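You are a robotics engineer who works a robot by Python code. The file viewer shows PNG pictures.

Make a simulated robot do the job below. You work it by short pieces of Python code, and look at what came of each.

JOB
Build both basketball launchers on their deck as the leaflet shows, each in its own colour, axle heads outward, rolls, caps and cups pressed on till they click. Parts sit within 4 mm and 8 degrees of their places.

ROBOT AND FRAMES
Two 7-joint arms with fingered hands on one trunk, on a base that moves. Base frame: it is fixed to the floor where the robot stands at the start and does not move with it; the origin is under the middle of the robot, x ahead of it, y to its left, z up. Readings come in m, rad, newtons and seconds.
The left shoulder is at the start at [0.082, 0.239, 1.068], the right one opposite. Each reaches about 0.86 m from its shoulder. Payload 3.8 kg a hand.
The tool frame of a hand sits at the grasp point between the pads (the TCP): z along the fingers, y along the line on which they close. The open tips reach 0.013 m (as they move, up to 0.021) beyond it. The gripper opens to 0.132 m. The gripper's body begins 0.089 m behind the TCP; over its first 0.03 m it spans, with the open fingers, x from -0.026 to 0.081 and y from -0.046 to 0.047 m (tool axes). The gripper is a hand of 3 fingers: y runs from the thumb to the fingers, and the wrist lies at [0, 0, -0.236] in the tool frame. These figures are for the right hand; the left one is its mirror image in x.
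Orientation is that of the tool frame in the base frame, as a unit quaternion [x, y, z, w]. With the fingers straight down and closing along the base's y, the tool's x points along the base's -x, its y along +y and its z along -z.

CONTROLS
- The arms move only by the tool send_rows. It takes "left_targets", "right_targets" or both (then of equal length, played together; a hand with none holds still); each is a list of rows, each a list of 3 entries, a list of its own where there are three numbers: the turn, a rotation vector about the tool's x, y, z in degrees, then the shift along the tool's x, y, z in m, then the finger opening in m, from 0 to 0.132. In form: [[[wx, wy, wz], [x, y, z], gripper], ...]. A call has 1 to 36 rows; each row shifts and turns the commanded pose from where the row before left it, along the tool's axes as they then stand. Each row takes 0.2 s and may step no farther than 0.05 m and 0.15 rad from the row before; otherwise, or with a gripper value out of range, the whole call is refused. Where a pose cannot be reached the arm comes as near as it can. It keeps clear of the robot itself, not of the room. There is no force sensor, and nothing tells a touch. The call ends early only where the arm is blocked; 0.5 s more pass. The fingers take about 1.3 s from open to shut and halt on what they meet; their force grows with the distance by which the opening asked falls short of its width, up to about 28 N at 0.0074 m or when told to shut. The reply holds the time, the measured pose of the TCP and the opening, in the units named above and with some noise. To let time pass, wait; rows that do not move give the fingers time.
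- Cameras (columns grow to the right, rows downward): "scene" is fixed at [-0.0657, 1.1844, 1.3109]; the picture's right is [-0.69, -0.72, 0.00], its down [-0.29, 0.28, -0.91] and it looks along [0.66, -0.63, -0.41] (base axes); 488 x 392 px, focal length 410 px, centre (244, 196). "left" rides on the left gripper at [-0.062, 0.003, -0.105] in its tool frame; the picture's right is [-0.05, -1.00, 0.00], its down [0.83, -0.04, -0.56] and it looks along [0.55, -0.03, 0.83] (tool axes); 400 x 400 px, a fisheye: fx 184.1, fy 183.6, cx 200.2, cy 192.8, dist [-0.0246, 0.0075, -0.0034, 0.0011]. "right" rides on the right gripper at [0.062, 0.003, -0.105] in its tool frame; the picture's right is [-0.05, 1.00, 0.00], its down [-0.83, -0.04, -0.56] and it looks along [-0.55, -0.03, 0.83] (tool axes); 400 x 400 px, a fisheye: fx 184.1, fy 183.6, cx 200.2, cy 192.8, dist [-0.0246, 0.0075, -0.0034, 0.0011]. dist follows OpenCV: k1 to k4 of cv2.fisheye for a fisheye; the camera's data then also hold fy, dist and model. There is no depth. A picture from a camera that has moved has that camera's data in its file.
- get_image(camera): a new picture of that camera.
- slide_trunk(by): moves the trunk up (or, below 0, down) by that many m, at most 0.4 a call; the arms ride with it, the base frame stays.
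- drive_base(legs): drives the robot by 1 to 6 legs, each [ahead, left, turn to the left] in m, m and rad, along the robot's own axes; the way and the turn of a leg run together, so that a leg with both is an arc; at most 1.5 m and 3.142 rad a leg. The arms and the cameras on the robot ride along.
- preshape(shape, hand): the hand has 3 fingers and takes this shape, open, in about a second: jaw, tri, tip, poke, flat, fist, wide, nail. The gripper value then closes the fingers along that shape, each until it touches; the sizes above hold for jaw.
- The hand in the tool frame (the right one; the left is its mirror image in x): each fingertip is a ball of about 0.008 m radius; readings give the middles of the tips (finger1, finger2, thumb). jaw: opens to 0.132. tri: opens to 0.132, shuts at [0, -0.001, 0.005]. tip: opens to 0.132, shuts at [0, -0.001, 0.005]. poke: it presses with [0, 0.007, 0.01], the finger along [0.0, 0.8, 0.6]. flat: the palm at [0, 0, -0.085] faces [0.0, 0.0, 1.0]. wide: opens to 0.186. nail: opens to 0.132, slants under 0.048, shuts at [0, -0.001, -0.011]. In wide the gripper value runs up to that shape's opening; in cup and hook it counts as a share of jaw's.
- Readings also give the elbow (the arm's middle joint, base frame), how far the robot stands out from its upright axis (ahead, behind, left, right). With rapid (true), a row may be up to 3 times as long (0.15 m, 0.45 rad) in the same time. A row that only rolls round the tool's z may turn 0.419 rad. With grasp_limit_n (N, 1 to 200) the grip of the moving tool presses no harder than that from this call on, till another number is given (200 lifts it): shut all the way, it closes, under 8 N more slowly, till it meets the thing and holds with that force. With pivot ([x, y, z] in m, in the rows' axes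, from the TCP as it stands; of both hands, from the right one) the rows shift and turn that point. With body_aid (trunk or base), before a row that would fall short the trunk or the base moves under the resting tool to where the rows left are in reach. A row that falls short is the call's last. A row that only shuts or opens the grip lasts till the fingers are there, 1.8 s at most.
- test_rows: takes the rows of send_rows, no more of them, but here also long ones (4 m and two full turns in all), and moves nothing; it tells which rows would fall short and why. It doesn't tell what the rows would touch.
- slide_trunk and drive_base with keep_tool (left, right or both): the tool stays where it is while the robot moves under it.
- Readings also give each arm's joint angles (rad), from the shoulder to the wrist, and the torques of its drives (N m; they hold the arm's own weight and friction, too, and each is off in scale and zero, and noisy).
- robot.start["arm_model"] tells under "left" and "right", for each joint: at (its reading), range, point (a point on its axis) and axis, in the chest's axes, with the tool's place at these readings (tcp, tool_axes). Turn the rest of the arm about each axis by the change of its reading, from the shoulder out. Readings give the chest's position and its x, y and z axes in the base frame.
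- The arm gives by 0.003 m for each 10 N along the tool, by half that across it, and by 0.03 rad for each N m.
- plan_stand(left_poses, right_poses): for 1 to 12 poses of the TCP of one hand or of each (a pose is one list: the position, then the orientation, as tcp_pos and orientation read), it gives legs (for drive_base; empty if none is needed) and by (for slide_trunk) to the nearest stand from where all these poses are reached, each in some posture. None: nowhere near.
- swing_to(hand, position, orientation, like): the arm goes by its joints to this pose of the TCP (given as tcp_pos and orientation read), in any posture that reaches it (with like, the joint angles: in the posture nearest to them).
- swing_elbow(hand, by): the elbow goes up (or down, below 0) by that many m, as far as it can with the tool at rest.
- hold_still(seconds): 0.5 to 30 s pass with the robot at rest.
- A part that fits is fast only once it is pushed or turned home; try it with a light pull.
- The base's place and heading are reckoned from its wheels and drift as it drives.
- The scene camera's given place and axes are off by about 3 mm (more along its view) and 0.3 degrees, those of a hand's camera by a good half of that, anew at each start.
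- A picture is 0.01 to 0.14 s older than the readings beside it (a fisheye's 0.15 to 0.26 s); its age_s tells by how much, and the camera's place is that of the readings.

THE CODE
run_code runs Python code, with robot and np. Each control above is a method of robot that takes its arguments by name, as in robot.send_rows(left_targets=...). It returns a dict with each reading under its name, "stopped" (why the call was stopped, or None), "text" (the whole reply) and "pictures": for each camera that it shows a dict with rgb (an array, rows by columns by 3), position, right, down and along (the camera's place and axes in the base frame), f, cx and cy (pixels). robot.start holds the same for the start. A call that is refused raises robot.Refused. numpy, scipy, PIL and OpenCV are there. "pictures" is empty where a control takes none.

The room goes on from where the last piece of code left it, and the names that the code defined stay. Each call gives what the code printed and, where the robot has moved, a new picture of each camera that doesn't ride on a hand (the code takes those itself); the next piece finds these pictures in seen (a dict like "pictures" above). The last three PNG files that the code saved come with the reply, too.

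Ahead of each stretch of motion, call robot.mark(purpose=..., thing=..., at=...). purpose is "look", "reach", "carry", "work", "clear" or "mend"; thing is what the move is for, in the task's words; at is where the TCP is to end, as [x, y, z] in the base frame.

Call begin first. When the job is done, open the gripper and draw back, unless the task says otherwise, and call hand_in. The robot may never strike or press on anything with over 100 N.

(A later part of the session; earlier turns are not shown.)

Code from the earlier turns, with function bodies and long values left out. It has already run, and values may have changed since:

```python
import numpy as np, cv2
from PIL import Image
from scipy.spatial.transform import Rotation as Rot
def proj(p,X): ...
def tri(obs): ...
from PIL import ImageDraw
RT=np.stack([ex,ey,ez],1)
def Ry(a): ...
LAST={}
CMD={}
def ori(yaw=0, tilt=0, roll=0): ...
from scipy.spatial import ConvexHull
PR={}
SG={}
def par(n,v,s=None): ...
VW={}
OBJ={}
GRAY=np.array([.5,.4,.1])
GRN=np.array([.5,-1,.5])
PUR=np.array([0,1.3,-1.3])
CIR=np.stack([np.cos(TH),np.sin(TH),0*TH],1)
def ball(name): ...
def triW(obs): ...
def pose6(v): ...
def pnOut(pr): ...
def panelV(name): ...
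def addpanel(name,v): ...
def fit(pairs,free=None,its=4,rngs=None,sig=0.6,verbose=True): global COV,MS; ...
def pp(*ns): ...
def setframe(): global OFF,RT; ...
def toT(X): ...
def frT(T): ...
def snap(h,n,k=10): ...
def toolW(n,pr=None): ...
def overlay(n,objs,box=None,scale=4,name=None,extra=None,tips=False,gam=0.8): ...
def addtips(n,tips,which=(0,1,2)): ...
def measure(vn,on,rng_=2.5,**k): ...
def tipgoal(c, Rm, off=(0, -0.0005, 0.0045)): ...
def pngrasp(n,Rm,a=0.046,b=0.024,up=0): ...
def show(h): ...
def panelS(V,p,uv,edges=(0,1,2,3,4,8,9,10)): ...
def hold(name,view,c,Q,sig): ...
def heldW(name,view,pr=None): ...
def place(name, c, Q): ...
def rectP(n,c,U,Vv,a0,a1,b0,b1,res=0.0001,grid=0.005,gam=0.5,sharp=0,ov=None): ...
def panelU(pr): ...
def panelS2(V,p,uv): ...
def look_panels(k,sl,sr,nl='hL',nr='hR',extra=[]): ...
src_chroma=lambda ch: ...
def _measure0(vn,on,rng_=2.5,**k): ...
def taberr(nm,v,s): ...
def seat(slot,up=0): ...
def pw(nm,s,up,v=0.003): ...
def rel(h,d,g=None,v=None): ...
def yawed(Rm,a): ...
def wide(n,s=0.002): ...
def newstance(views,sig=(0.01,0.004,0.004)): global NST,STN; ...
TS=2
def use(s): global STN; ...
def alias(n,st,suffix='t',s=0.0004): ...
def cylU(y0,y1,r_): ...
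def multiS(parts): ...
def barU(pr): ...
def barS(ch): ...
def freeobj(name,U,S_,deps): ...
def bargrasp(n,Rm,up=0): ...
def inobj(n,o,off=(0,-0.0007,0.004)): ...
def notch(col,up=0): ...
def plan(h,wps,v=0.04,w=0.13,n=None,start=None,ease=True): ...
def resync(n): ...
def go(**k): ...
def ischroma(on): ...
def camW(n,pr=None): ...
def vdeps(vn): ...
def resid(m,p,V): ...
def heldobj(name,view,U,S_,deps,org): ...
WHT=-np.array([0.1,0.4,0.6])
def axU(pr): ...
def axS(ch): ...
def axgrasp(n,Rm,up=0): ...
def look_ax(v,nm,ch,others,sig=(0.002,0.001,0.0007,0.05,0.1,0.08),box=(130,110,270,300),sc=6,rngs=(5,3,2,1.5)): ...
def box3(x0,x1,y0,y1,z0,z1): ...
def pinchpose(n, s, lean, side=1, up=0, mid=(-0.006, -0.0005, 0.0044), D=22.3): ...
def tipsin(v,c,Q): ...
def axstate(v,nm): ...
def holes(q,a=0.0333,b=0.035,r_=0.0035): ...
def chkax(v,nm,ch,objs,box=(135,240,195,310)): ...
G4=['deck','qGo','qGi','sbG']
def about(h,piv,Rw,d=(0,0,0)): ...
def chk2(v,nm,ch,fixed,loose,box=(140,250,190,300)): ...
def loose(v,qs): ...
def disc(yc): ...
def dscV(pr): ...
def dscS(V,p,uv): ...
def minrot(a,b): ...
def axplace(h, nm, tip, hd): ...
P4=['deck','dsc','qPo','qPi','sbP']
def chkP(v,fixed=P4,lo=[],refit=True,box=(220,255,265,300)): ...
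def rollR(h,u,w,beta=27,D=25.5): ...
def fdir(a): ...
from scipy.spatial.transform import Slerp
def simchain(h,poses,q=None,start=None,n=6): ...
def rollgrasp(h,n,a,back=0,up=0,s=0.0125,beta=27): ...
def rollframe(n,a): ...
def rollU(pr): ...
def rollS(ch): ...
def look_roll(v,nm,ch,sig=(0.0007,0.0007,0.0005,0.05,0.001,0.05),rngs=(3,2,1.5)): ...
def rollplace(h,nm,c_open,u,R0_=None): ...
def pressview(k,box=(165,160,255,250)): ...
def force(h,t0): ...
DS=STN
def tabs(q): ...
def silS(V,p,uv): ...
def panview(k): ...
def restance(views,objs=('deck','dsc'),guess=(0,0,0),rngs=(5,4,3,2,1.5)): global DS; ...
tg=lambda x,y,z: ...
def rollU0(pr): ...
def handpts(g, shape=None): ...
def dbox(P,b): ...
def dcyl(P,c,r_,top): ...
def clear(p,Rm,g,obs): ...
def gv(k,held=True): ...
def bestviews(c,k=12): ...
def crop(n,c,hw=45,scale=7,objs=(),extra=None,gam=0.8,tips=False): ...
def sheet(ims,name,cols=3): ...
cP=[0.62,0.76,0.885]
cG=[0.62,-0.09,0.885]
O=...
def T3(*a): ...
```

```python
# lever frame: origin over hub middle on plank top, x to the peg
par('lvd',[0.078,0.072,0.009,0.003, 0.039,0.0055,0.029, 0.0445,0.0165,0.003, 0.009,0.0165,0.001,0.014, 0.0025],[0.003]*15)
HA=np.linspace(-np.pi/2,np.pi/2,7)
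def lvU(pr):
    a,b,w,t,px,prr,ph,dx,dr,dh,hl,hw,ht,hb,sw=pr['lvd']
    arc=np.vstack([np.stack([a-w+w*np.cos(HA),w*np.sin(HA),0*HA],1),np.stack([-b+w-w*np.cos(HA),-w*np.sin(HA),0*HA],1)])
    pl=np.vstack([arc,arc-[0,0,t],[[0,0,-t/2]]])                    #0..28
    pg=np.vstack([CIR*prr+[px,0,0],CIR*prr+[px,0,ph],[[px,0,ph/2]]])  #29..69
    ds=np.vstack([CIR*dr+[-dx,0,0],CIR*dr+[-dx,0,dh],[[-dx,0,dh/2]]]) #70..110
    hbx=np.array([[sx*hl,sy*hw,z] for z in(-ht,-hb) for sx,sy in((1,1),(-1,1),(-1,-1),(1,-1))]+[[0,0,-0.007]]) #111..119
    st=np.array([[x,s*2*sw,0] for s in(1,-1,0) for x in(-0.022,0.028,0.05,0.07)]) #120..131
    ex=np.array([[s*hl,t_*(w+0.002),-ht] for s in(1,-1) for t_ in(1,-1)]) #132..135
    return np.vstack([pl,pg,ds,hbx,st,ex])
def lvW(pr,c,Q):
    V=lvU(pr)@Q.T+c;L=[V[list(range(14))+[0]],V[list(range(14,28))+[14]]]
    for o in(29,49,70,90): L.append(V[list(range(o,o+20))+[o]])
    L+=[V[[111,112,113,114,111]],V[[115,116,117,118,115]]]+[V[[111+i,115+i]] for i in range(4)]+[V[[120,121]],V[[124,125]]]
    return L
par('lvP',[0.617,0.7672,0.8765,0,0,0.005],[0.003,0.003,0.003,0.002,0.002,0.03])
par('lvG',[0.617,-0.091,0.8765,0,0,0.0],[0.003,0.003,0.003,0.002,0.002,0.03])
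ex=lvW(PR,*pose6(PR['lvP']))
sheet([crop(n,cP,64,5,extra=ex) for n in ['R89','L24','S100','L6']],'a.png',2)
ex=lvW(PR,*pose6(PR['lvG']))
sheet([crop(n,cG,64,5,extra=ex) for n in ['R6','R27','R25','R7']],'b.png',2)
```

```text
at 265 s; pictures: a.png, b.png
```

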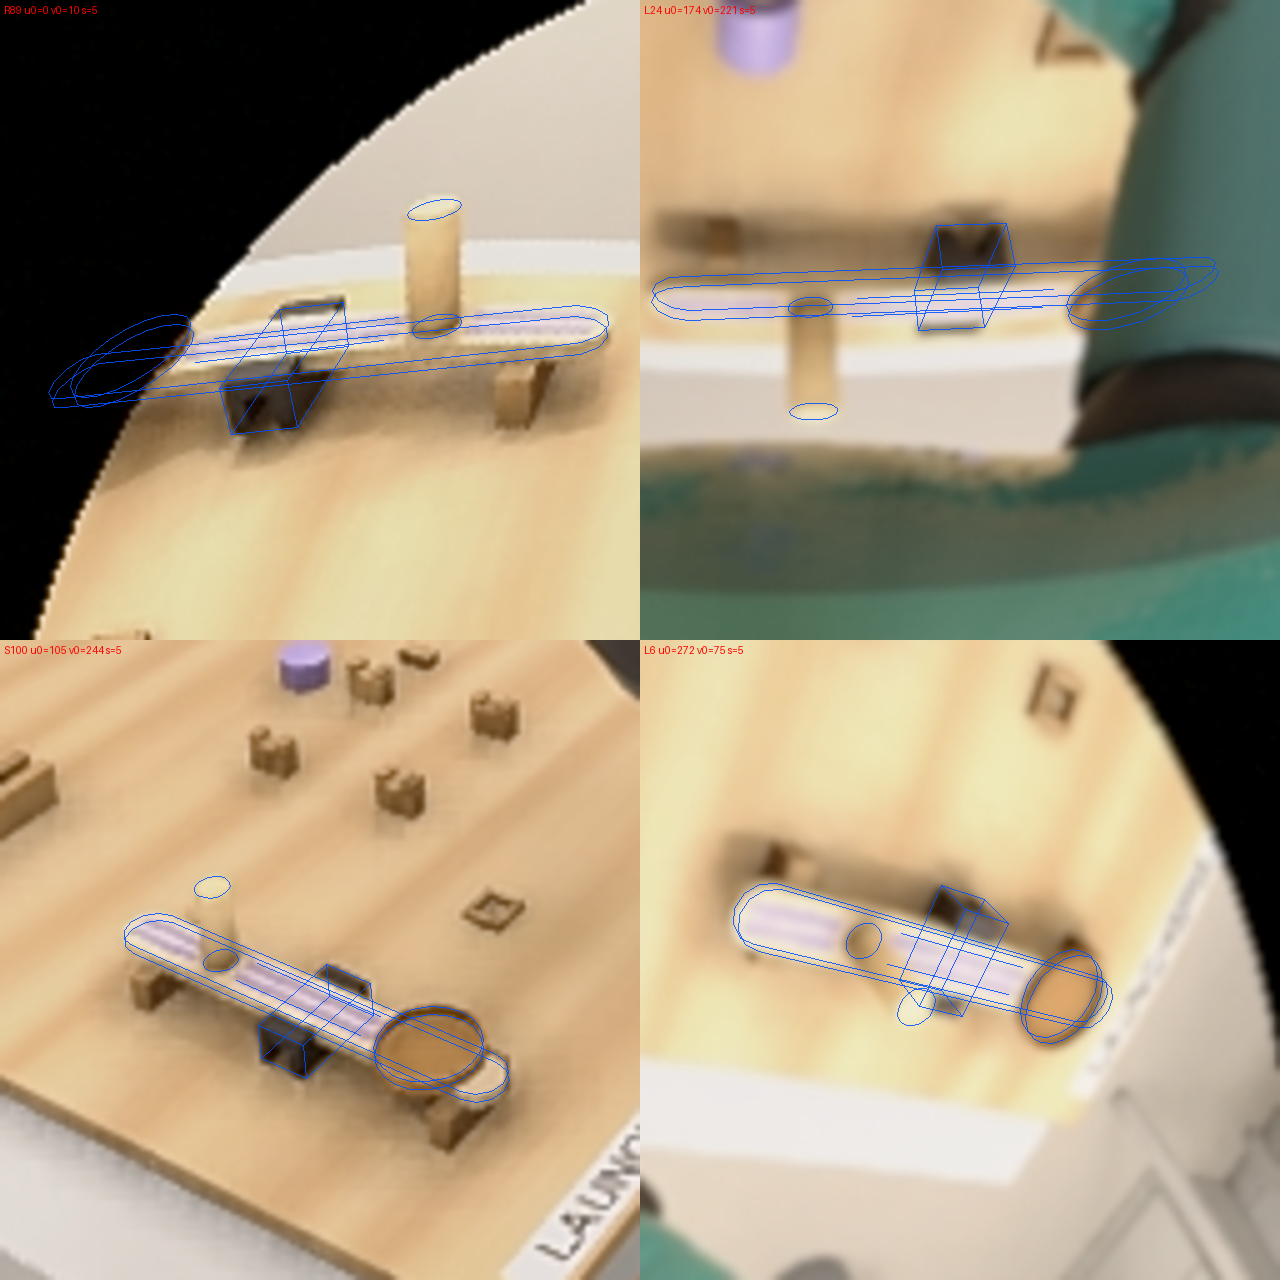

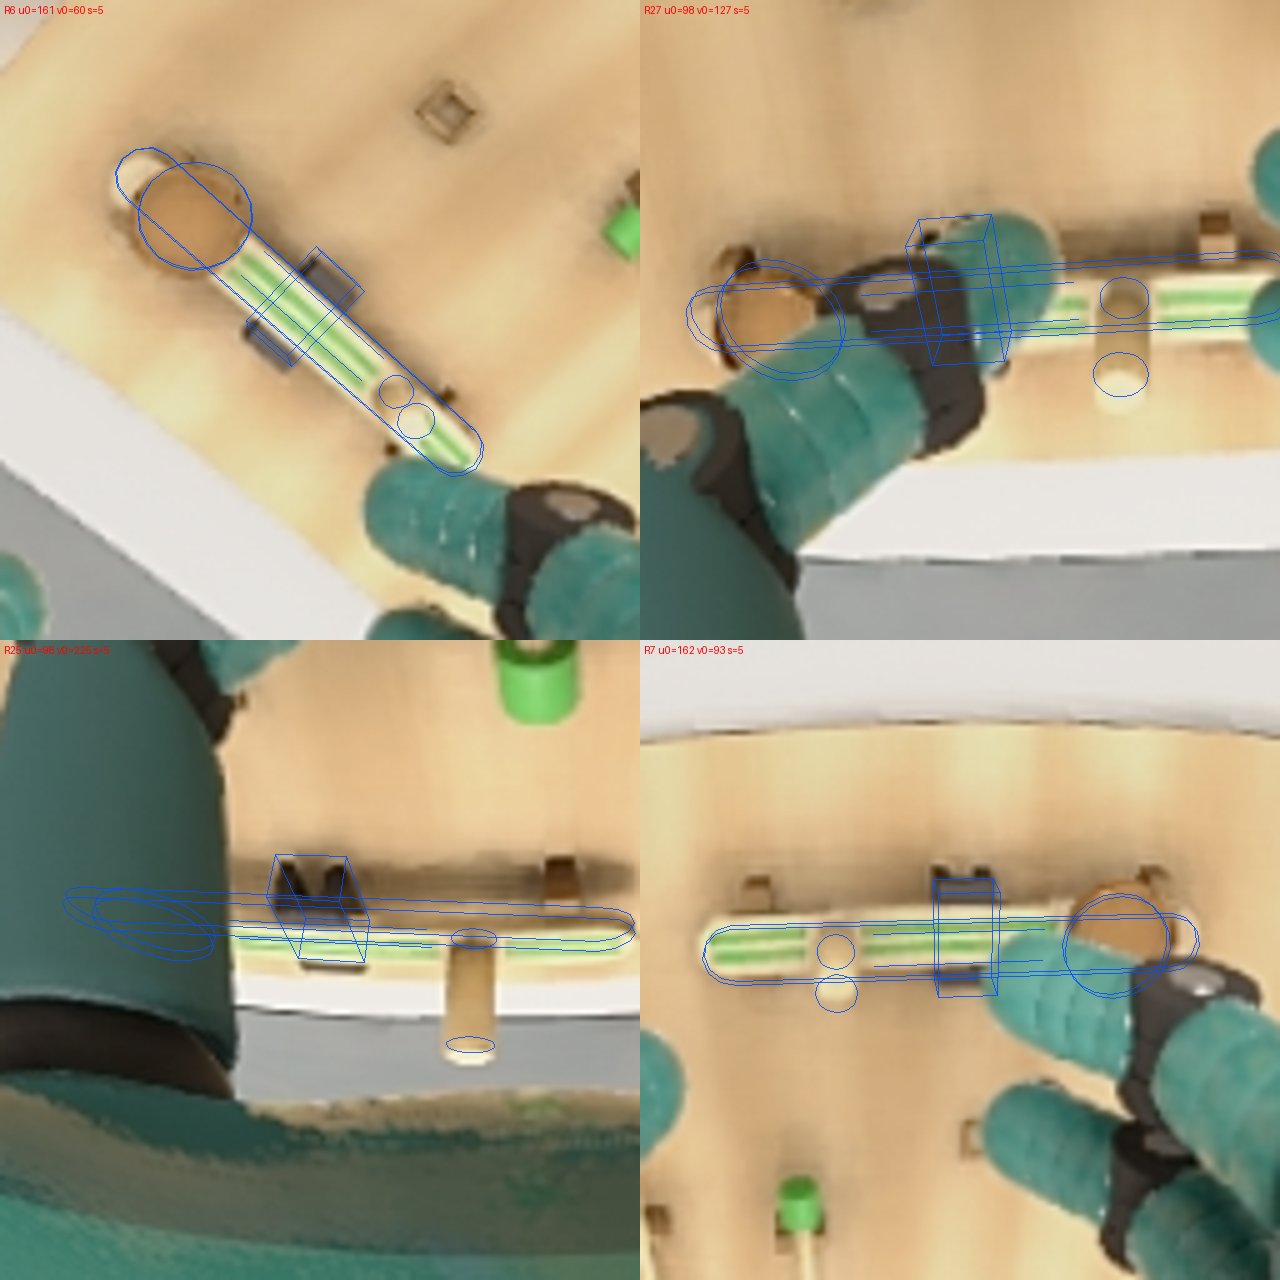

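```python
def lvS(ch,parts='shdp'):
    def f(V,p,uv):
        out=[]
        if 's' in parts:
            out+=[(120,121,128,ch),(122,123,130,ch),(124,125,128,ch),(126,127,130,ch)]
        ex_=V[111]-V[112];ex_/=np.linalg.norm(ex_);ey=V[111]-V[114];ey/=np.linalg.norm(ey);C=p['position']
        if 'h' in parts:
            vis={'x+':(C-V[111])@ex_>0,'x-':(C-V[112])@ex_<0,'y+':(C-V[111])@ey>0,'y-':(C-V[114])@ey<0}
            if not vis['y+']: out.append((111,112,119,GRAY))
            if not vis['y-']: out.append((113,114,119,GRAY))
            if not vis['x+']: out+=[(111,132,119,GRAY),(114,133,119,GRAY)]
            if not vis['x-']: out+=[(112,134,119,GRAY),(113,135,119,GRAY)]
            for i,(a,b) in enumerate((('x+','y+'),('x-','y+'),('x-','y-'),('x+','y-'))):
                if vis[b] and not vis[a]: out.append((111+i,115+i,119,GRAY))
        if 'd' in parts:
            h=ConvexHull(uv[70:110]).vertices
            out+=[(70+h[i],70+h[(i+1)%len(h)],110,GRAY) for i in range(len(h)) if h[i]>=20 and h[(i+1)%len(h)]>=20]
        if 'p' in parts:
            out+=[(49+i,49+(i+1)%20,136,WHT) for i in range(20)]
        return out
    return f
_lvU0=lvU
def lvU(pr):
    U=_lvU0(pr);return np.vstack([U,U[49:69].mean(0)])
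freeobj('lvP',lvU,lvS(PUR),['lvd']);freeobj('lvG',lvU,lvS(GRN),['lvd'])
PR['lvG'][1]=SG['lvG'][0][1]=-0.0945
VP=['R89','R88','L24','L25','S100','L6','L55','L9'];VG=['R6','R27','R25','R24','R7','R33','R8']
fit([(v,'lvP') for v in VP]+[(v,'lvG') for v in VG],free=lambda n:n in('lvP','lvG','lvd'),its=4,rngs=[2.5,2,1.5,1.5])
for n in('lvP','lvG','lvd'): print(n,np.round(PR[n],4),np.round(COV[n]*1000,1))
sheet([crop(n,cP,64,5,['lvP'],extra=lvW(PR,*pose6(PR['lvP']))[:2]) for n in ['R89','L24','S100','L6']],'a.png',2)
sheet([crop(n,cG,64,5,['lvG'],extra=lvW(PR,*pose6(PR['lvG']))[:2]) for n in ['R6','R27','R25','R7']],'b.png',2)
```

```text
R89 lvP:69/0.15 | dv [-0.5  0.6 -0.4  0.7  1.2  0.2]
R88 lvP:68/0.15 | dv [-0.7  0.4  0.1  1.2  1.   0.4]
L24 lvP:66/0.27 | dv [-1.2  1.   0.6  2.   1.1 -0.1]
L25 lvP:52/0.19 | dv [ 0.1  0.3 -0.2  0.1 -0.   0.1]
S100 lvP:63/0.13 | dv [0. 0. 0. 0. 0. 0.]
L6 lvP:66/0.21 | dv [-1.5  0.7  0.4  1.8  0.9  3.5]
L55 lvP:44/0.18 | dv [-0.6  0.1  0.6  0.7  0.9 -0.4]
L9 lvP:57/0.19 | dv [-2.3  2.  -0.6  2.6  3.1  0.6]
R6 lvG:67/0.23 | dv [ 0.1  1.3 -0.8  0.6  0.1  0.4]
R27 lvG:40/0.20 | dv [ 0.9 -0.3  0.3 -0.4 -0.8  0.7]
R25 lvG:52/0.31 | dv [-0.3 -0.5 -0.3 -0.4  0.3 -0.1]
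R24 lvG:72/0.24 | dv [ 0.1 -0.6 -0.2 -1.1 -0.6  0.1]
R7 lvG:61/0.20 | dv [ 1.5 -0.7 -0.1  3.   3.2  0.6]
R33 lvG:66/0.34 | dv [ 0.1 -0.2 -0.2 -0.1 -0.   0.2]
R8 lvG:66/0.34 | dv [-3.6 -3.4  1.3 -1.9  1.8  0.1]
lvP [ 0.6172  0.7679  0.8768 -0.0003 -0.0002 -0.0012] [0.3 0.1 0.1 1.9 1.7 3.1]
lvG [ 0.6172 -0.0944  0.8774 -0.0003 -0.0002 -0.0032] [0.3 0.1 0.1 1.9 1.7 3. ]
lvd [0.078  0.072  0.009  0.003  0.0384 0.0053 0.0294 0.0456 0.017  0.0041 0.0086 0.0167 0.0001 0.014  0.0028] [3.  3.  3.  3.  0.3 0.1 0.1 0.4 0.3 0.4 0.3 0.2 0.2 3.  0. ]
at 265 s; pictures: a.png, b.png
```

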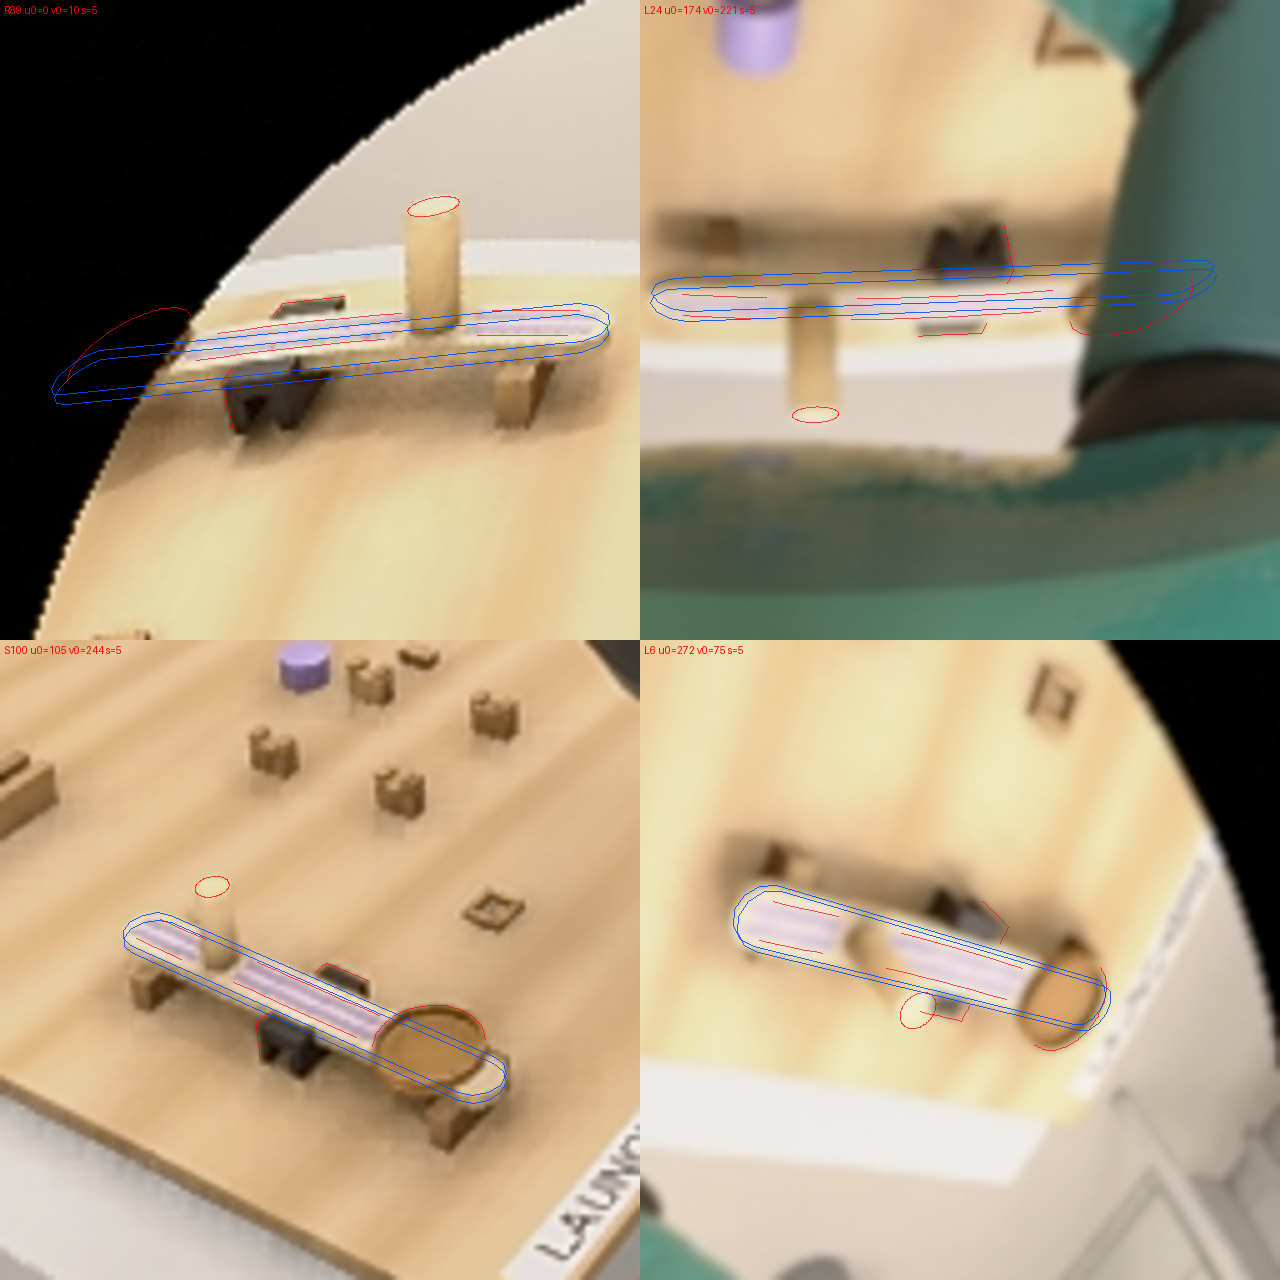

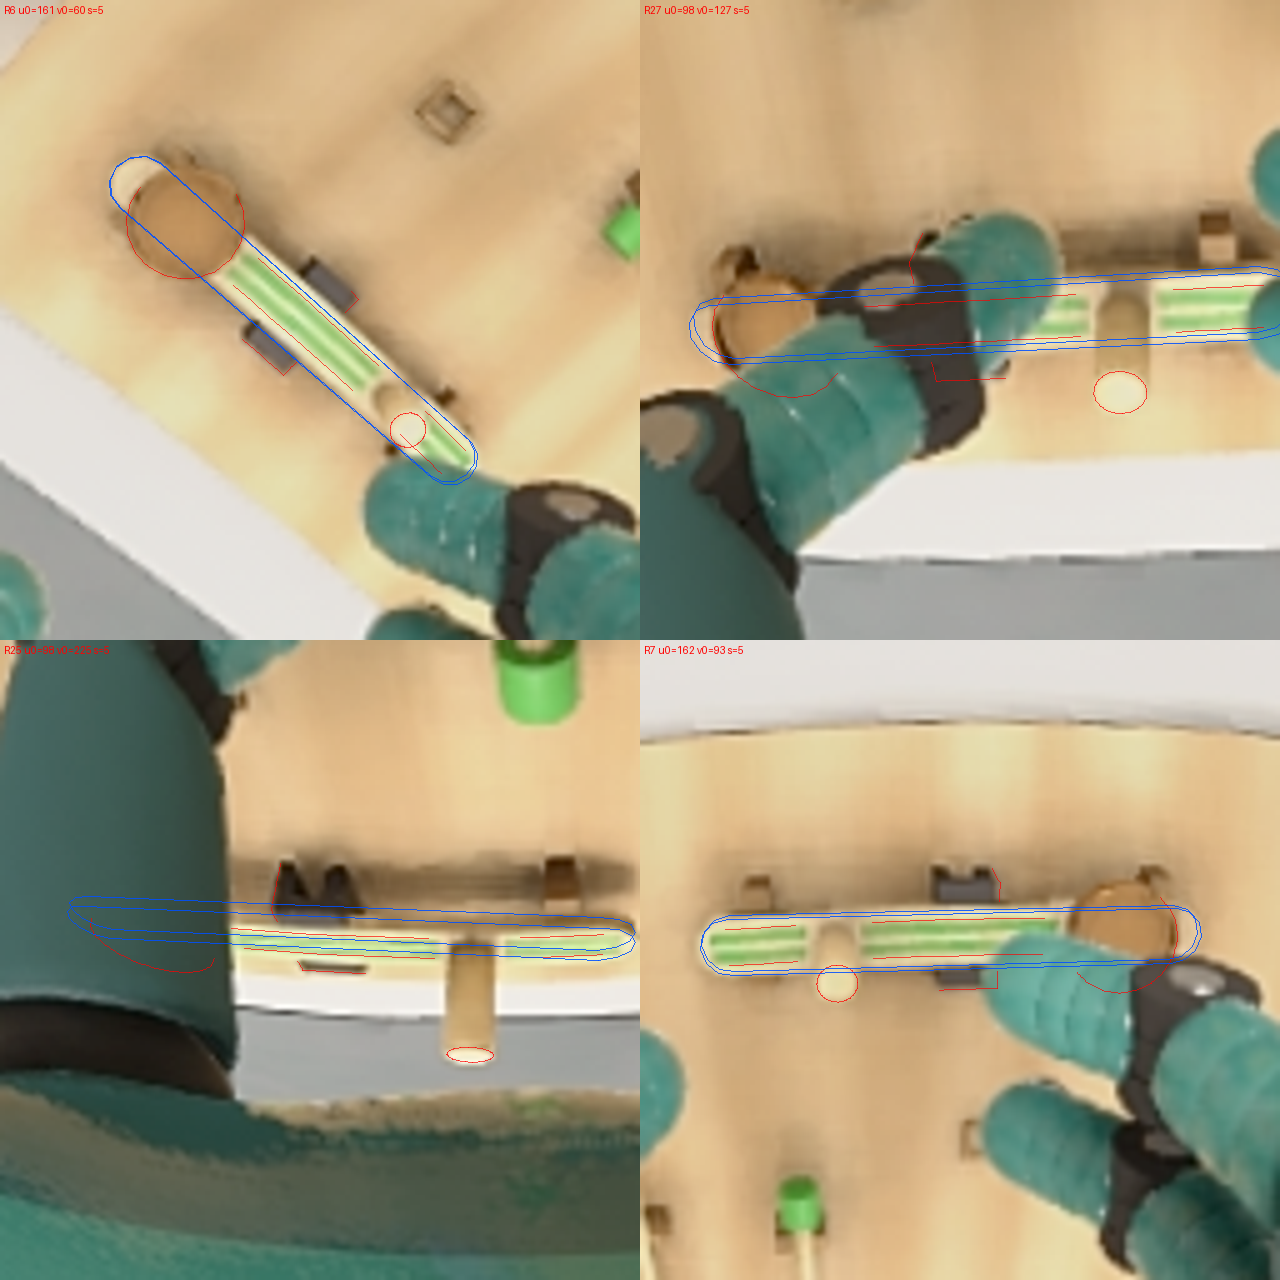

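```python
def rect(n,o,ex,ey,xr,yr,s=14,gam=0.6,grid=0.005):
    p=camW(n);xs=np.arange(xr[0],xr[1],0.001/s);ys=np.arange(yr[1],yr[0],-0.001/s)
    X=np.asarray(o)+xs[None,:,None]*np.asarray(ex)+ys[:,None,None]*np.asarray(ey);uv=proj(p,X.reshape(-1,3)).reshape(len(ys),len(xs),2).astype(np.float32)
    im=cv2.remap((255*(p['rgb']/255.)**gam).astype(np.uint8),uv[...,0],uv[...,1],cv2.INTER_CUBIC);im=Image.fromarray(im);d=ImageDraw.Draw(im,'RGBA')
    for g in np.arange(np.ceil(xr[0]/grid)*grid,xr[1],grid):
        u=(g-xr[0])*1000*s;d.line([(u,0),(u,len(ys))],fill=(0,0,255,150 if abs(g)<1e-6 else 50));d.text((u+2,len(ys)-12),'%d'%round(g*1000),fill=(0,0,255))
    for g in np.arange(np.ceil(yr[0]/grid)*grid,yr[1],grid):
        v=(yr[1]-g)*1000*s;d.line([(0,v),(len(xs),v)],fill=(0,0,255,150 if abs(g)<1e-6 else 50));d.text((2,v+2),'%d'%round(g*1000),fill=(0,0,255))
    d.text((30,4),n,fill=(255,0,0));return im
c,Q=pose6(PR['lvP']);cg,Qg=pose6(PR['lvG']);X_,Y_,Z_=np.eye(3)
ims=[rect(n,c-0.0167*Y_,X_,Z_,(-0.02,0.08),(-0.022,0.008),12) for n in('R89','R88')]+[rect(n,cg+0.0167*Y_,X_,Z_,(-0.02,0.08),(-0.022,0.008),12) for n in('R25',)]
sheet(ims,'a.png',1)
ims=[rect(n,c-0.009*Y_,X_,Z_,(-0.02,0.08),(-0.022,0.008),12,1) for n in('R89','R88')]+[rect(n,cg+0.009*Y_,X_,Z_,(-0.02,0.08),(-0.022,0.008),12,1) for n in('R25',)]
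sheet(ims,'b.png',1)
ims=[rect(n,cg-0.004*Z_,X_,Y_,(-0.08,0.085),(-0.025,0.025),7,1) for n in('R6','R27','R7')]
sheet(ims,'c.png',1)
```

```text
at 265 s; pictures: a.png, b.png, c.png
```

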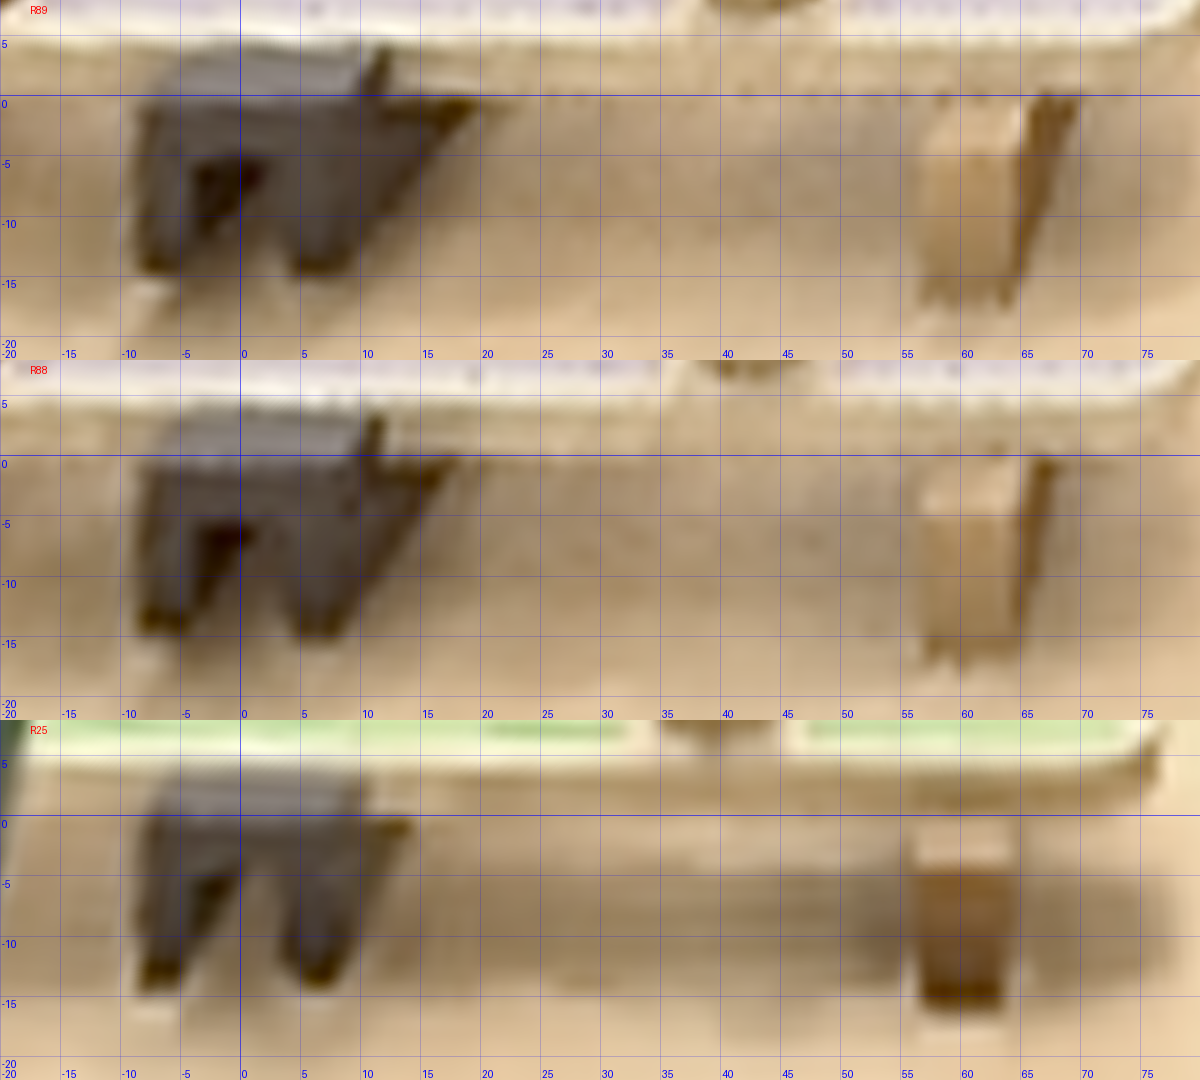

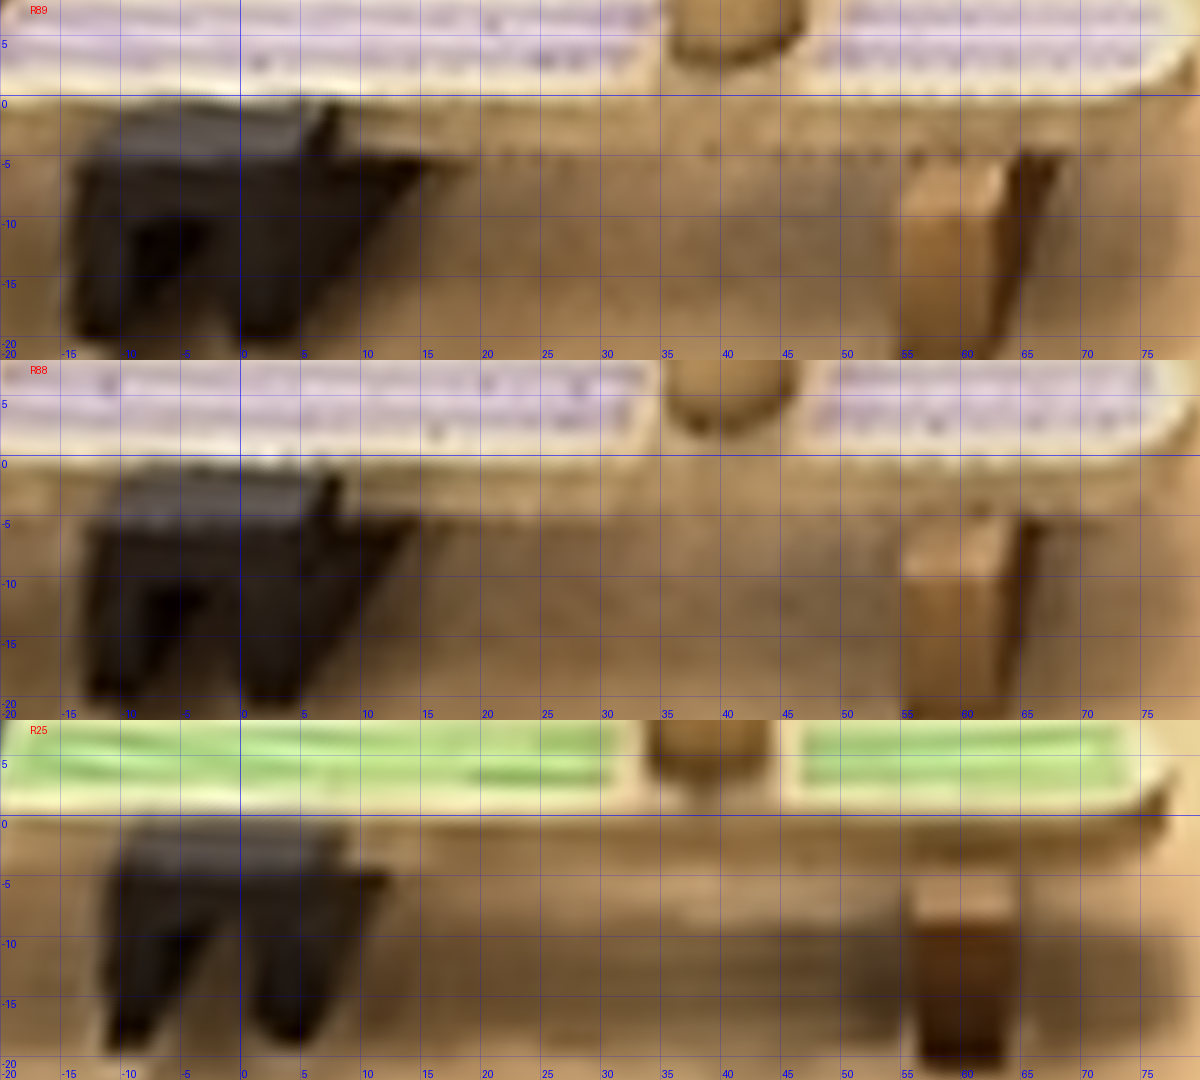

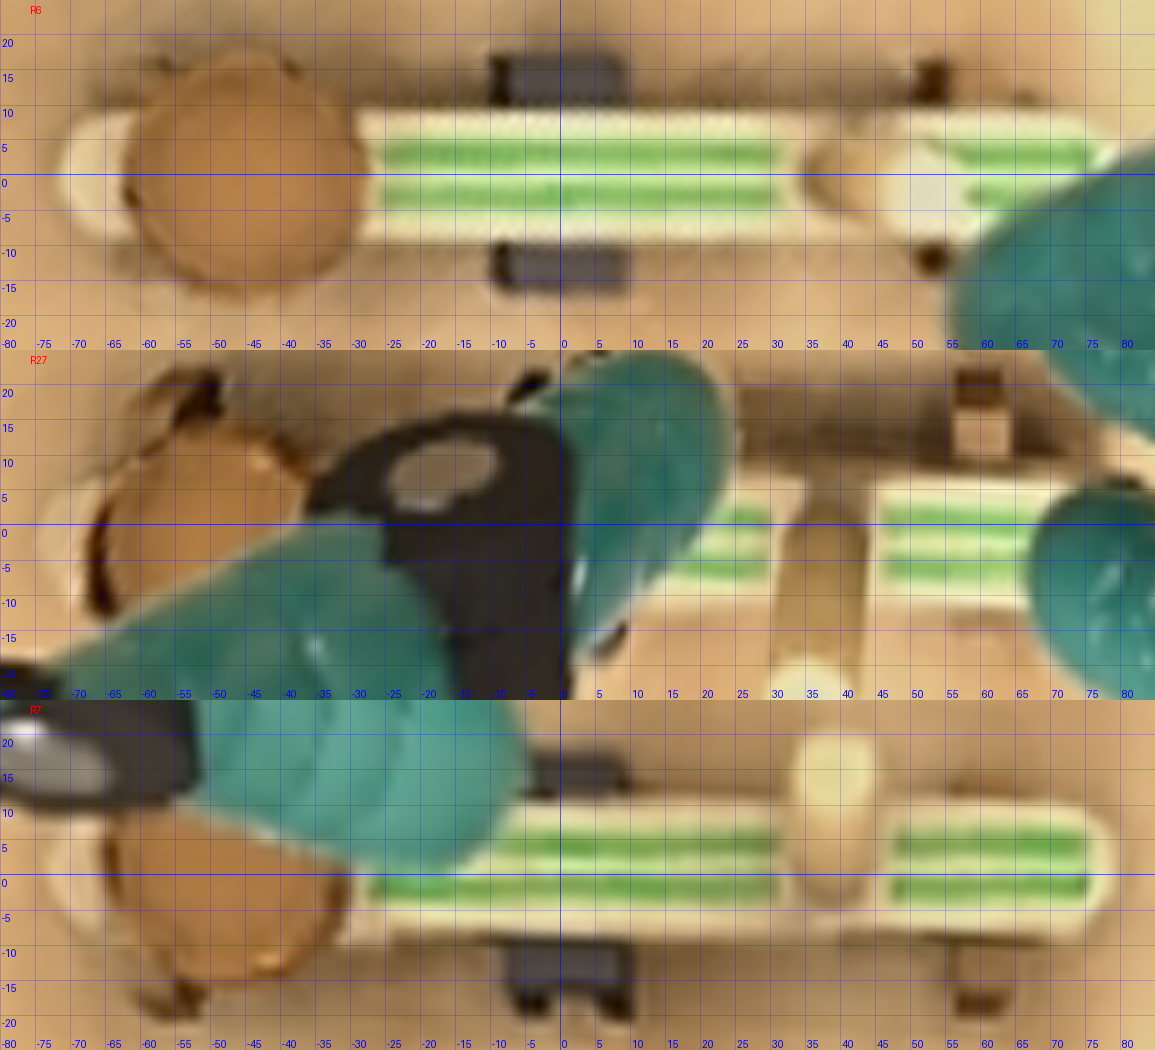

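```python
PR['lvd'][3]=SG['lvd'][0][3]=0.004;PR['lvd'][13]=SG['lvd'][0][13]=0.0145
for n in('qGo','qGi','qPi','qPo'):
    V=OBJ[n][1](PR);print(n,len(V),np.round(V[:,1].min(),4),np.round(V[:,1].max(),4))
V=OBJ['qGo'][1](PR);print(np.round(V[:len(V)//2][:,[0,2]],4).tolist())
print(PR['sxG'],PR['sxP'],PR['sbG'],PR['sbP'],G4,P4)
```

```text
qGo 48 0.4309 0.4353
qGi 48 0.3556 0.3602
qPi 48 0.2182 0.2248
qPo 48 0.1457 0.15
[[0.5346, 0.8686], [0.5346, 0.9095], [0.5433, 0.9171], [0.5839, 0.9171], [0.6079, 0.8982], [0.6168, 0.8982], [0.6168, 0.8836], [0.6267, 0.8836], [0.6267, 0.8982], [0.6322, 0.8982], [0.6357, 0.8935], [0.6357, 0.8686], [0.5346, 0.8686], [0.5346, 0.9095], [0.5433, 0.9171], [0.5839, 0.9171], [0.6079, 0.8982], [0.6169, 0.8982], [0.6169, 0.8836], [0.6267, 0.8836], [0.6267, 0.8982], [0.6322, 0.8982], [0.6357, 0.8935], [0.6357, 0.8686]]
[ 0.5682  0.4355  0.9036 -0.0019 -0.1448 -0.0006] [ 0.5687  0.1436  0.9035 -0.0007 -0.2809  3.1482] [ 0.6226  0.3946  0.8876 -0.0023 -0.     -0.0032] [ 0.6226  0.1873  0.8886 -0.009   0.      0.0011] ['deck', 'qGo', 'qGi', 'sbG'] ['deck', 'dsc', 'qPo', 'qPi', 'sbP']
at 265 s; pictures: none, as the robot has not moved
```

```python
PP=np.array([[0.5346,0.8686],[0.5346,0.9095],[0.5433,0.9171],[0.5839,0.9171],[0.6079,0.8982],[0.6322,0.8982],[0.6357,0.8935],[0.6357,0.8686]])
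def dpan(P,y):
    d=np.array([-cv2.pointPolygonTest((PP*1000).astype(np.float32),(float(a*1000),float(b*1000)),True)/1000 for a,b in P[:,[0,2]]])
    return np.hypot(np.maximum(d,0),np.maximum(np.abs(P[:,1]-y)-0.002,0))
OBS={k:(lambda P,y=y:dpan(P,y)) for k,y in dict(Go=0.433,Gi=0.3577,Pi=0.2225,Po=0.1475).items()}
AXL=np.array([0,0,-0.0075])
def lvseat(y,pitch,up=0,ax=(0.5683,0.9035)):
    Q=Ry(pitch);return np.array([ax[0],y,ax[1]+up])-Q@AXL,Q
def lvgrasp(c,Q,yaw,gx=0.035,up=0):
    Rm=RT@Q@RT.T@ori(yaw);return tipgoal(c+Q@[gx,0,-0.002+up],Rm),Rm
print(Ry(10)@[1,0,0])
use(DS)
for pitch in(-6,-3,0,4,8):
    for g in(0.018,0.024,0.028):
        c,Q=lvseat(0.3954,pitch);print(pitch,g,clear(*lvgrasp(c,Q,180),g,{k:OBS[k] for k in('Go','Gi')}),end=' | ')
    print()
sG=lvgrasp(*lvseat(0.3954,0),180);sP=lvgrasp(*lvseat(0.185,0),0)
use(TS)
gG=lvgrasp(*pose6(PR['lvG']),180);gP=lvgrasp(*pose6(PR['lvP']),0)
up=lambda pr,d:(pr[0]+[0,0,d],pr[1])
simchain('right',[up(gG,0.07),gG,up(gG,0.08),up(sG,0.05),sG]);simchain('left',[up(gP,0.07),gP,up(gP,0.08),up(sP,0.05),sP])
print(np.round(LAST['right_joint angles'],2),np.round(LAST['left_joint angles'],2))
```

```text
[ 0.9848  0.     -0.1736]
-6 0.018 {'Go': 8.5, 'Gi': 1.0} | -6 0.024 {'Go': 7.2, 'Gi': -0.4} | -6 0.028 {'Go': 6.3, 'Gi': -1.1} | 
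-3 0.018 {'Go': 7.8, 'Gi': 0.8} | -3 0.024 {'Go': 6.4, 'Gi': -0.7} | -3 0.028 {'Go': 5.5, 'Gi': -1.4} | 
0 0.018 {'Go': 7.0, 'Gi': 0.5} | 0 0.024 {'Go': 5.6, 'Gi': -1.0} | 0 0.028 {'Go': 4.6, 'Gi': -1.8} | 
4 0.018 {'Go': 5.9, 'Gi': 0.1} | 4 0.024 {'Go': 4.5, 'Gi': -1.5} | 4 0.028 {'Go': 3.4, 'Gi': -2.3} | 
8 0.018 {'Go': 4.7, 'Gi': -0.5} | 8 0.024 {'Go': 3.4, 'Gi': -2.0} | 8 0.028 {'Go': 2.2, 'Gi': -3.0} | 
right [ 0.652 -0.095  0.95 ] q [ 0.88  1.35 -0.57  1.69 -1.66  1.7  -1.08] worst 0.0000 elbow [ 0.38 -0.21  1.15] turn 70
right [ 0.652 -0.095  0.88 ] q [ 0.79  1.29 -0.63  1.67 -1.76  1.57 -1.1 ] worst 0.0000 elbow [ 0.37 -0.2   1.12] turn 0
right [ 0.652 -0.095  0.96 ] q [ 0.9   1.35 -0.57  1.69 -1.65  1.72 -1.08] worst 0.0000 elbow [ 0.38 -0.21  1.15] turn 0
right [0.605 0.399 0.963] q [ 1.47  0.24 -0.95  1.56 -1.85  1.88 -0.06] worst 0.0000 elbow [0.55 0.12 1.12] turn 1
right [0.605 0.399 0.913] q [ 1.4   0.23 -1.02  1.54 -1.92  1.8  -0.09] worst 0.0000 elbow [0.55 0.11 1.09] turn 0
left [0.652 0.768 0.949] q [ 0.84  1.45 -0.6   1.66 -1.6   1.63 -1.16] worst 0.0000 elbow [0.37 0.86 1.17] turn 89
left [0.652 0.768 0.879] q [ 0.75  1.38 -0.65  1.63 -1.69  1.5  -1.17] worst 0.0000 elbow [0.37 0.86 1.14] turn 0
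left [0.652 0.768 0.959] q [ 0.86  1.45 -0.59  1.66 -1.59  1.64 -1.16] worst 0.0000 elbow [0.37 0.86 1.17] turn 0
left [0.6   0.19  0.963] q [ 1.56  0.14 -1.    1.4  -1.84  1.82 -0.09] worst 0.0000 elbow [0.55 0.48 1.13] turn 1
left [0.6   0.19  0.913] q [ 1.48  0.12 -1.07  1.39 -1.9   1.74 -0.11] worst 0.0000 elbow [0.55 0.48 1.11] turn 0
[ 1.04  0.64 -0.76  2.09 -1.85  1.56  0.99] [ 0.97  1.14 -0.66  2.2  -1.61  1.65  1.16]
at 265 s; pictures: none, as the robot has not moved
```

```python
gG=lvgrasp(*pose6(PR['lvG']),180,up=0.0005);gP=lvgrasp(*pose6(PR['lvP']),0,up=0.0005)
robot.mark(purpose='reach',thing='green lever and purple lever',at=gG[0].tolist())
Rmid=Slerp([0,1],Rot.from_matrix([CMD['right'][1],gG[1]]))(0.12).as_matrix()
k=dict(right=[(frT(np.array([0.578,0.29,0.975])),Rmid,0.03),(gG[0]+RT@[-0.005,0.03,0.075],gG[1],0.036),(gG[0]+[0,0,0.018],gG[1],0.036,0.025)],
       left=[(gP[0]+RT@[-0.005,-0.03,0.075],gP[1],0.036),(gP[0]+[0,0,0.018],gP[1],0.036,0.025)])
if go(test=True,**k):
    go(**k);snap('left','L100');snap('right','R100')
    fit([('L100','lvP'),('R100','lvG')],free=lambda n:n in('v_L100','v_R100'),its=5,rngs=[5,4,3,2,1.5])
    sheet([crop('L100',cP,130,3,['lvP'],tips=True),crop('R100',cG,130,3,['lvG'],tips=True)],'a.png',2)
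    print(tipsin('L100',*pose6(PR['lvP'])),tipsin('R100',*pose6(PR['lvG'])))
```

```text
19 rows: ['every row is in reach']
left t 268.4 at [649.9 770.4 898.7] err [-2.3  2.1  0.9] rot [0.05 0.24 0.42] grip 0.0334 
    q [0.773, 1.405, -0.635, 1.641, -1.663, 1.536, -1.168] tq [10.77, 11.3, 6.62, 0.47, 0.04, -0.02, 0.04] 
    tips [[-11.5, 24.9, 5.6], [12.0, 24.9, 5.9], [0.0, -25.5, 3.3]]
right t 268.4 at [652.3 -95.3 898. ] err [ 0.1 -0.3 -0.4] rot [-0.1   0.03 -0.16] grip 0.0356 
    q [0.834, 1.326, -0.654, 1.686, -1.709, 1.581, -1.082] tq [11.23, 10.62, 5.85, 1.38, 0.0, -0.16, -0.03] 
    tips [[12.3, 25.7, 5.9], [-11.8, 25.5, 5.0], [0.1, -27.7, 3.7]]
L100 lvP:82/0.62 | dv [-0.   1.2 -0.6  1.1 -0.5 -0.7]
R100 lvG:86/0.73 | dv [-0.4 -0.1  0.2  0.1  0.2 -0.3]
[[ 44.4  28.9  15.5]
 [ 20.9  28.7  15.3]
 [ 33.2 -21.6  17.8]] [[ 46.4 -26.7  15. ]
 [ 22.3 -26.4  15.9]
 [ 34.4  26.7  17.1]]
at 268 s; pictures: scene, a.png
```

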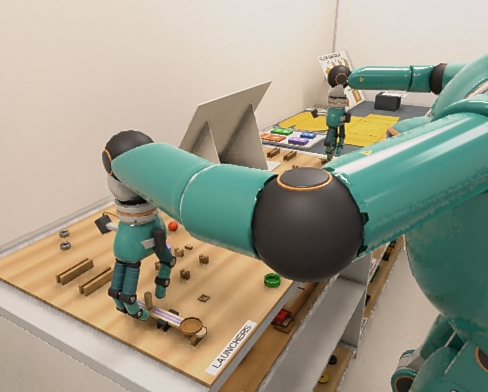

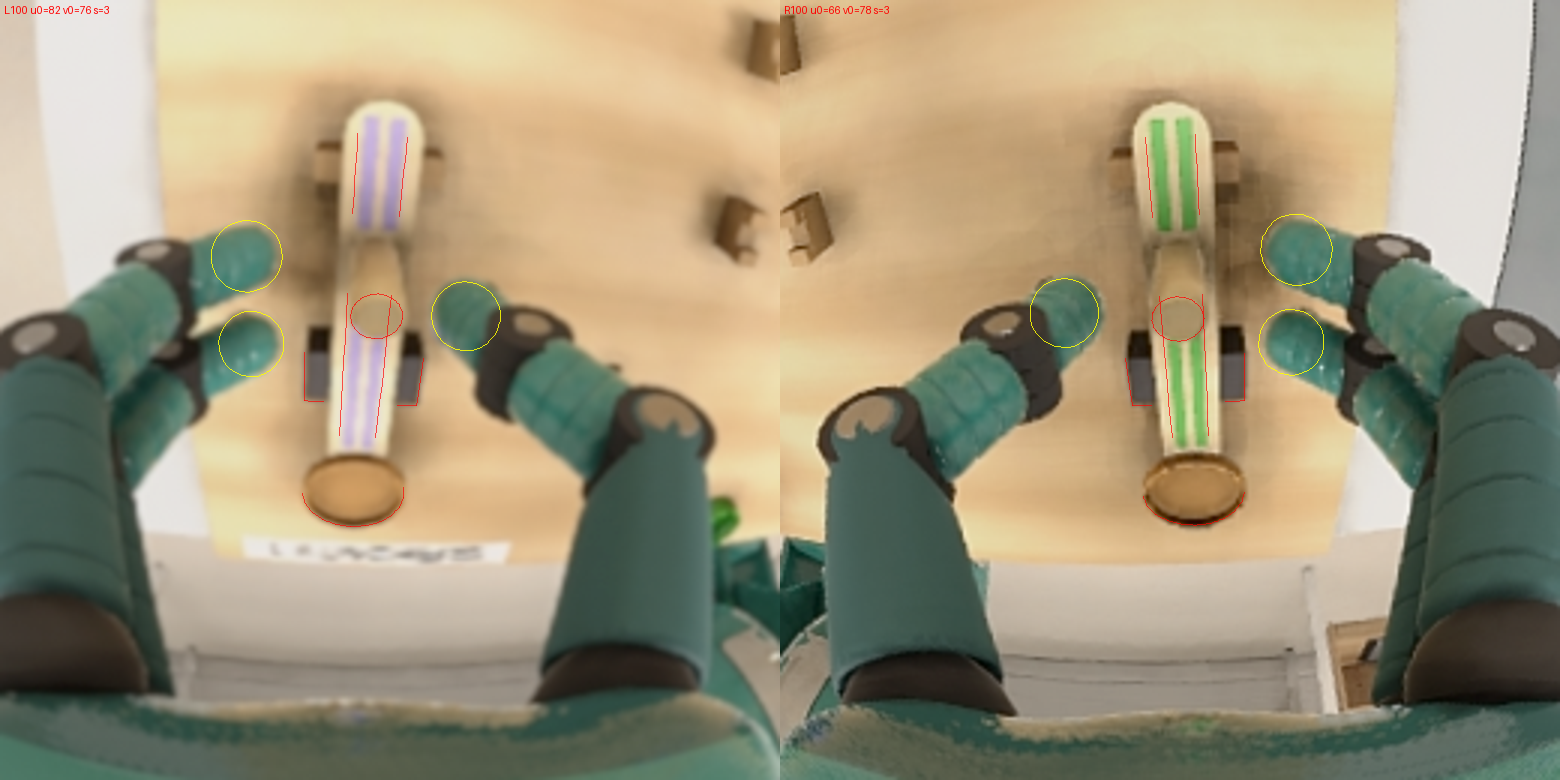

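```python
def lvS2(ch):
    b=lvS(ch)
    def f(V,p,uv):
        out=b(V,p,uv)
        ey=V[111]-V[114];ey/=np.linalg.norm(ey)
        out+=[(i,i+1,130,WHT) for i in range(6)]
        return out
    return f
PR['lvd'][14]=0.0024
freeobj('lvP',lvU,lvS2(PUR),['lvd']);freeobj('lvG',lvU,lvS2(GRN),['lvd'])
freeobj('lvPo',lvU,lvS(PUR,'hdp'),['lvd']);OBJ['lvPo']=(OBJ['lvP'][0],OBJ['lvP'][1],lvS(PUR,'hdp'));OBJ['lvGo']=(OBJ['lvG'][0],OBJ['lvG'][1],lvS(GRN,'hdp'))
fit([(v,'lvPo') for v in VP]+[(v,'lvGo') for v in VG]+[('L100','lvP'),('R100','lvG')],free=lambda n:n in('lvP','lvG','lvd','v_L100','v_R100'),its=4,rngs=[2.5,2,1.5,1.5])
for n in('lvP','lvG','lvd'): print(n,np.round(PR[n],4),np.round(COV[n]*1000,1))
sheet([crop('L100',cP+np.array([0.02,0,0]),80,5,['lvP']),crop('R100',cG+np.array([0.02,0,0]),80,5,['lvG'])],'a.png',2)
print(tipsin('L100',*pose6(PR['lvP'])),tipsin('R100',*pose6(PR['lvG'])))
```

```text
R89 lvPo:30/0.17 | dv [-0.5  0.6 -0.4  0.7  1.2  0.2]
R88 lvPo:30/0.09 | dv [-0.7  0.4  0.1  1.2  1.   0.4]
L24 lvPo:22/0.18 | dv [-1.2  1.   0.6  2.   1.1 -0.1]
L25 lvPo:9/0.19 | dv [ 0.1  0.3 -0.2  0.1 -0.   0.1]
S100 lvPo:37/0.22 | dv [0. 0. 0. 0. 0. 0.]
L6 lvPo:37/0.35 | dv [-1.5  0.7  0.4  1.8  0.9  3.5]
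L55 lvPo:15/0.20 | dv [-0.6  0.1  0.6  0.7  0.9 -0.4]
L9 lvPo:29/0.24 | dv [-2.3  2.  -0.6  2.6  3.1  0.6]
R6 lvGo:39/0.27 | dv [ 0.1  1.3 -0.8  0.6  0.1  0.4]
R27 lvGo:24/0.15 | dv [ 0.9 -0.3  0.3 -0.4 -0.8  0.7]
R25 lvGo:9/0.21 | dv [-0.3 -0.5 -0.3 -0.4  0.3 -0.1]
R24 lvGo:28/0.14 | dv [ 0.1 -0.6 -0.2 -1.1 -0.6  0.1]
R7 lvGo:30/0.12 | dv [ 1.5 -0.7 -0.1  3.   3.2  0.6]
R33 lvGo:29/0.18 | dv [ 0.1 -0.2 -0.2 -0.1 -0.   0.2]
R8 lvGo:36/0.37 | dv [-3.6 -3.4  1.3 -1.9  1.8  0.1]
L100 lvP:94/0.21 | dv [-0.1  1.3 -0.8  1.1 -0.5 -0.6]
R100 lvG:97/0.20 | dv [-0.4  0.   0.1  0.2  0.2 -0.1]
lvP [ 0.6172  0.7678  0.8773 -0.0003  0.0002 -0.004 ] [0.3 0.2 1.2 1.9 1.8 2.4]
lvG [ 0.6172 -0.0946  0.8779 -0.0002 -0.0001 -0.0018] [0.3 0.1 1.2 1.9 1.8 2.4]
lvd [0.0784 0.072  0.0091 0.004  0.0384 0.0053 0.0289 0.0458 0.0169 0.0038 0.0085 0.0169 0.0008 0.0145 0.0025] [0.5 3.  0.3 3.  0.3 0.1 1.2 0.4 0.2 1.3 0.3 0.1 1.2 3.  0. ]
[[ 44.2  29.2  14.7]
 [ 20.7  28.9  14.5]
 [ 33.2 -21.3  17. ]] [[ 46.5 -26.5  14.4]
 [ 22.4 -26.2  15.3]
 [ 34.4  27.   16.5]]
at 268 s; pictures: a.png
```

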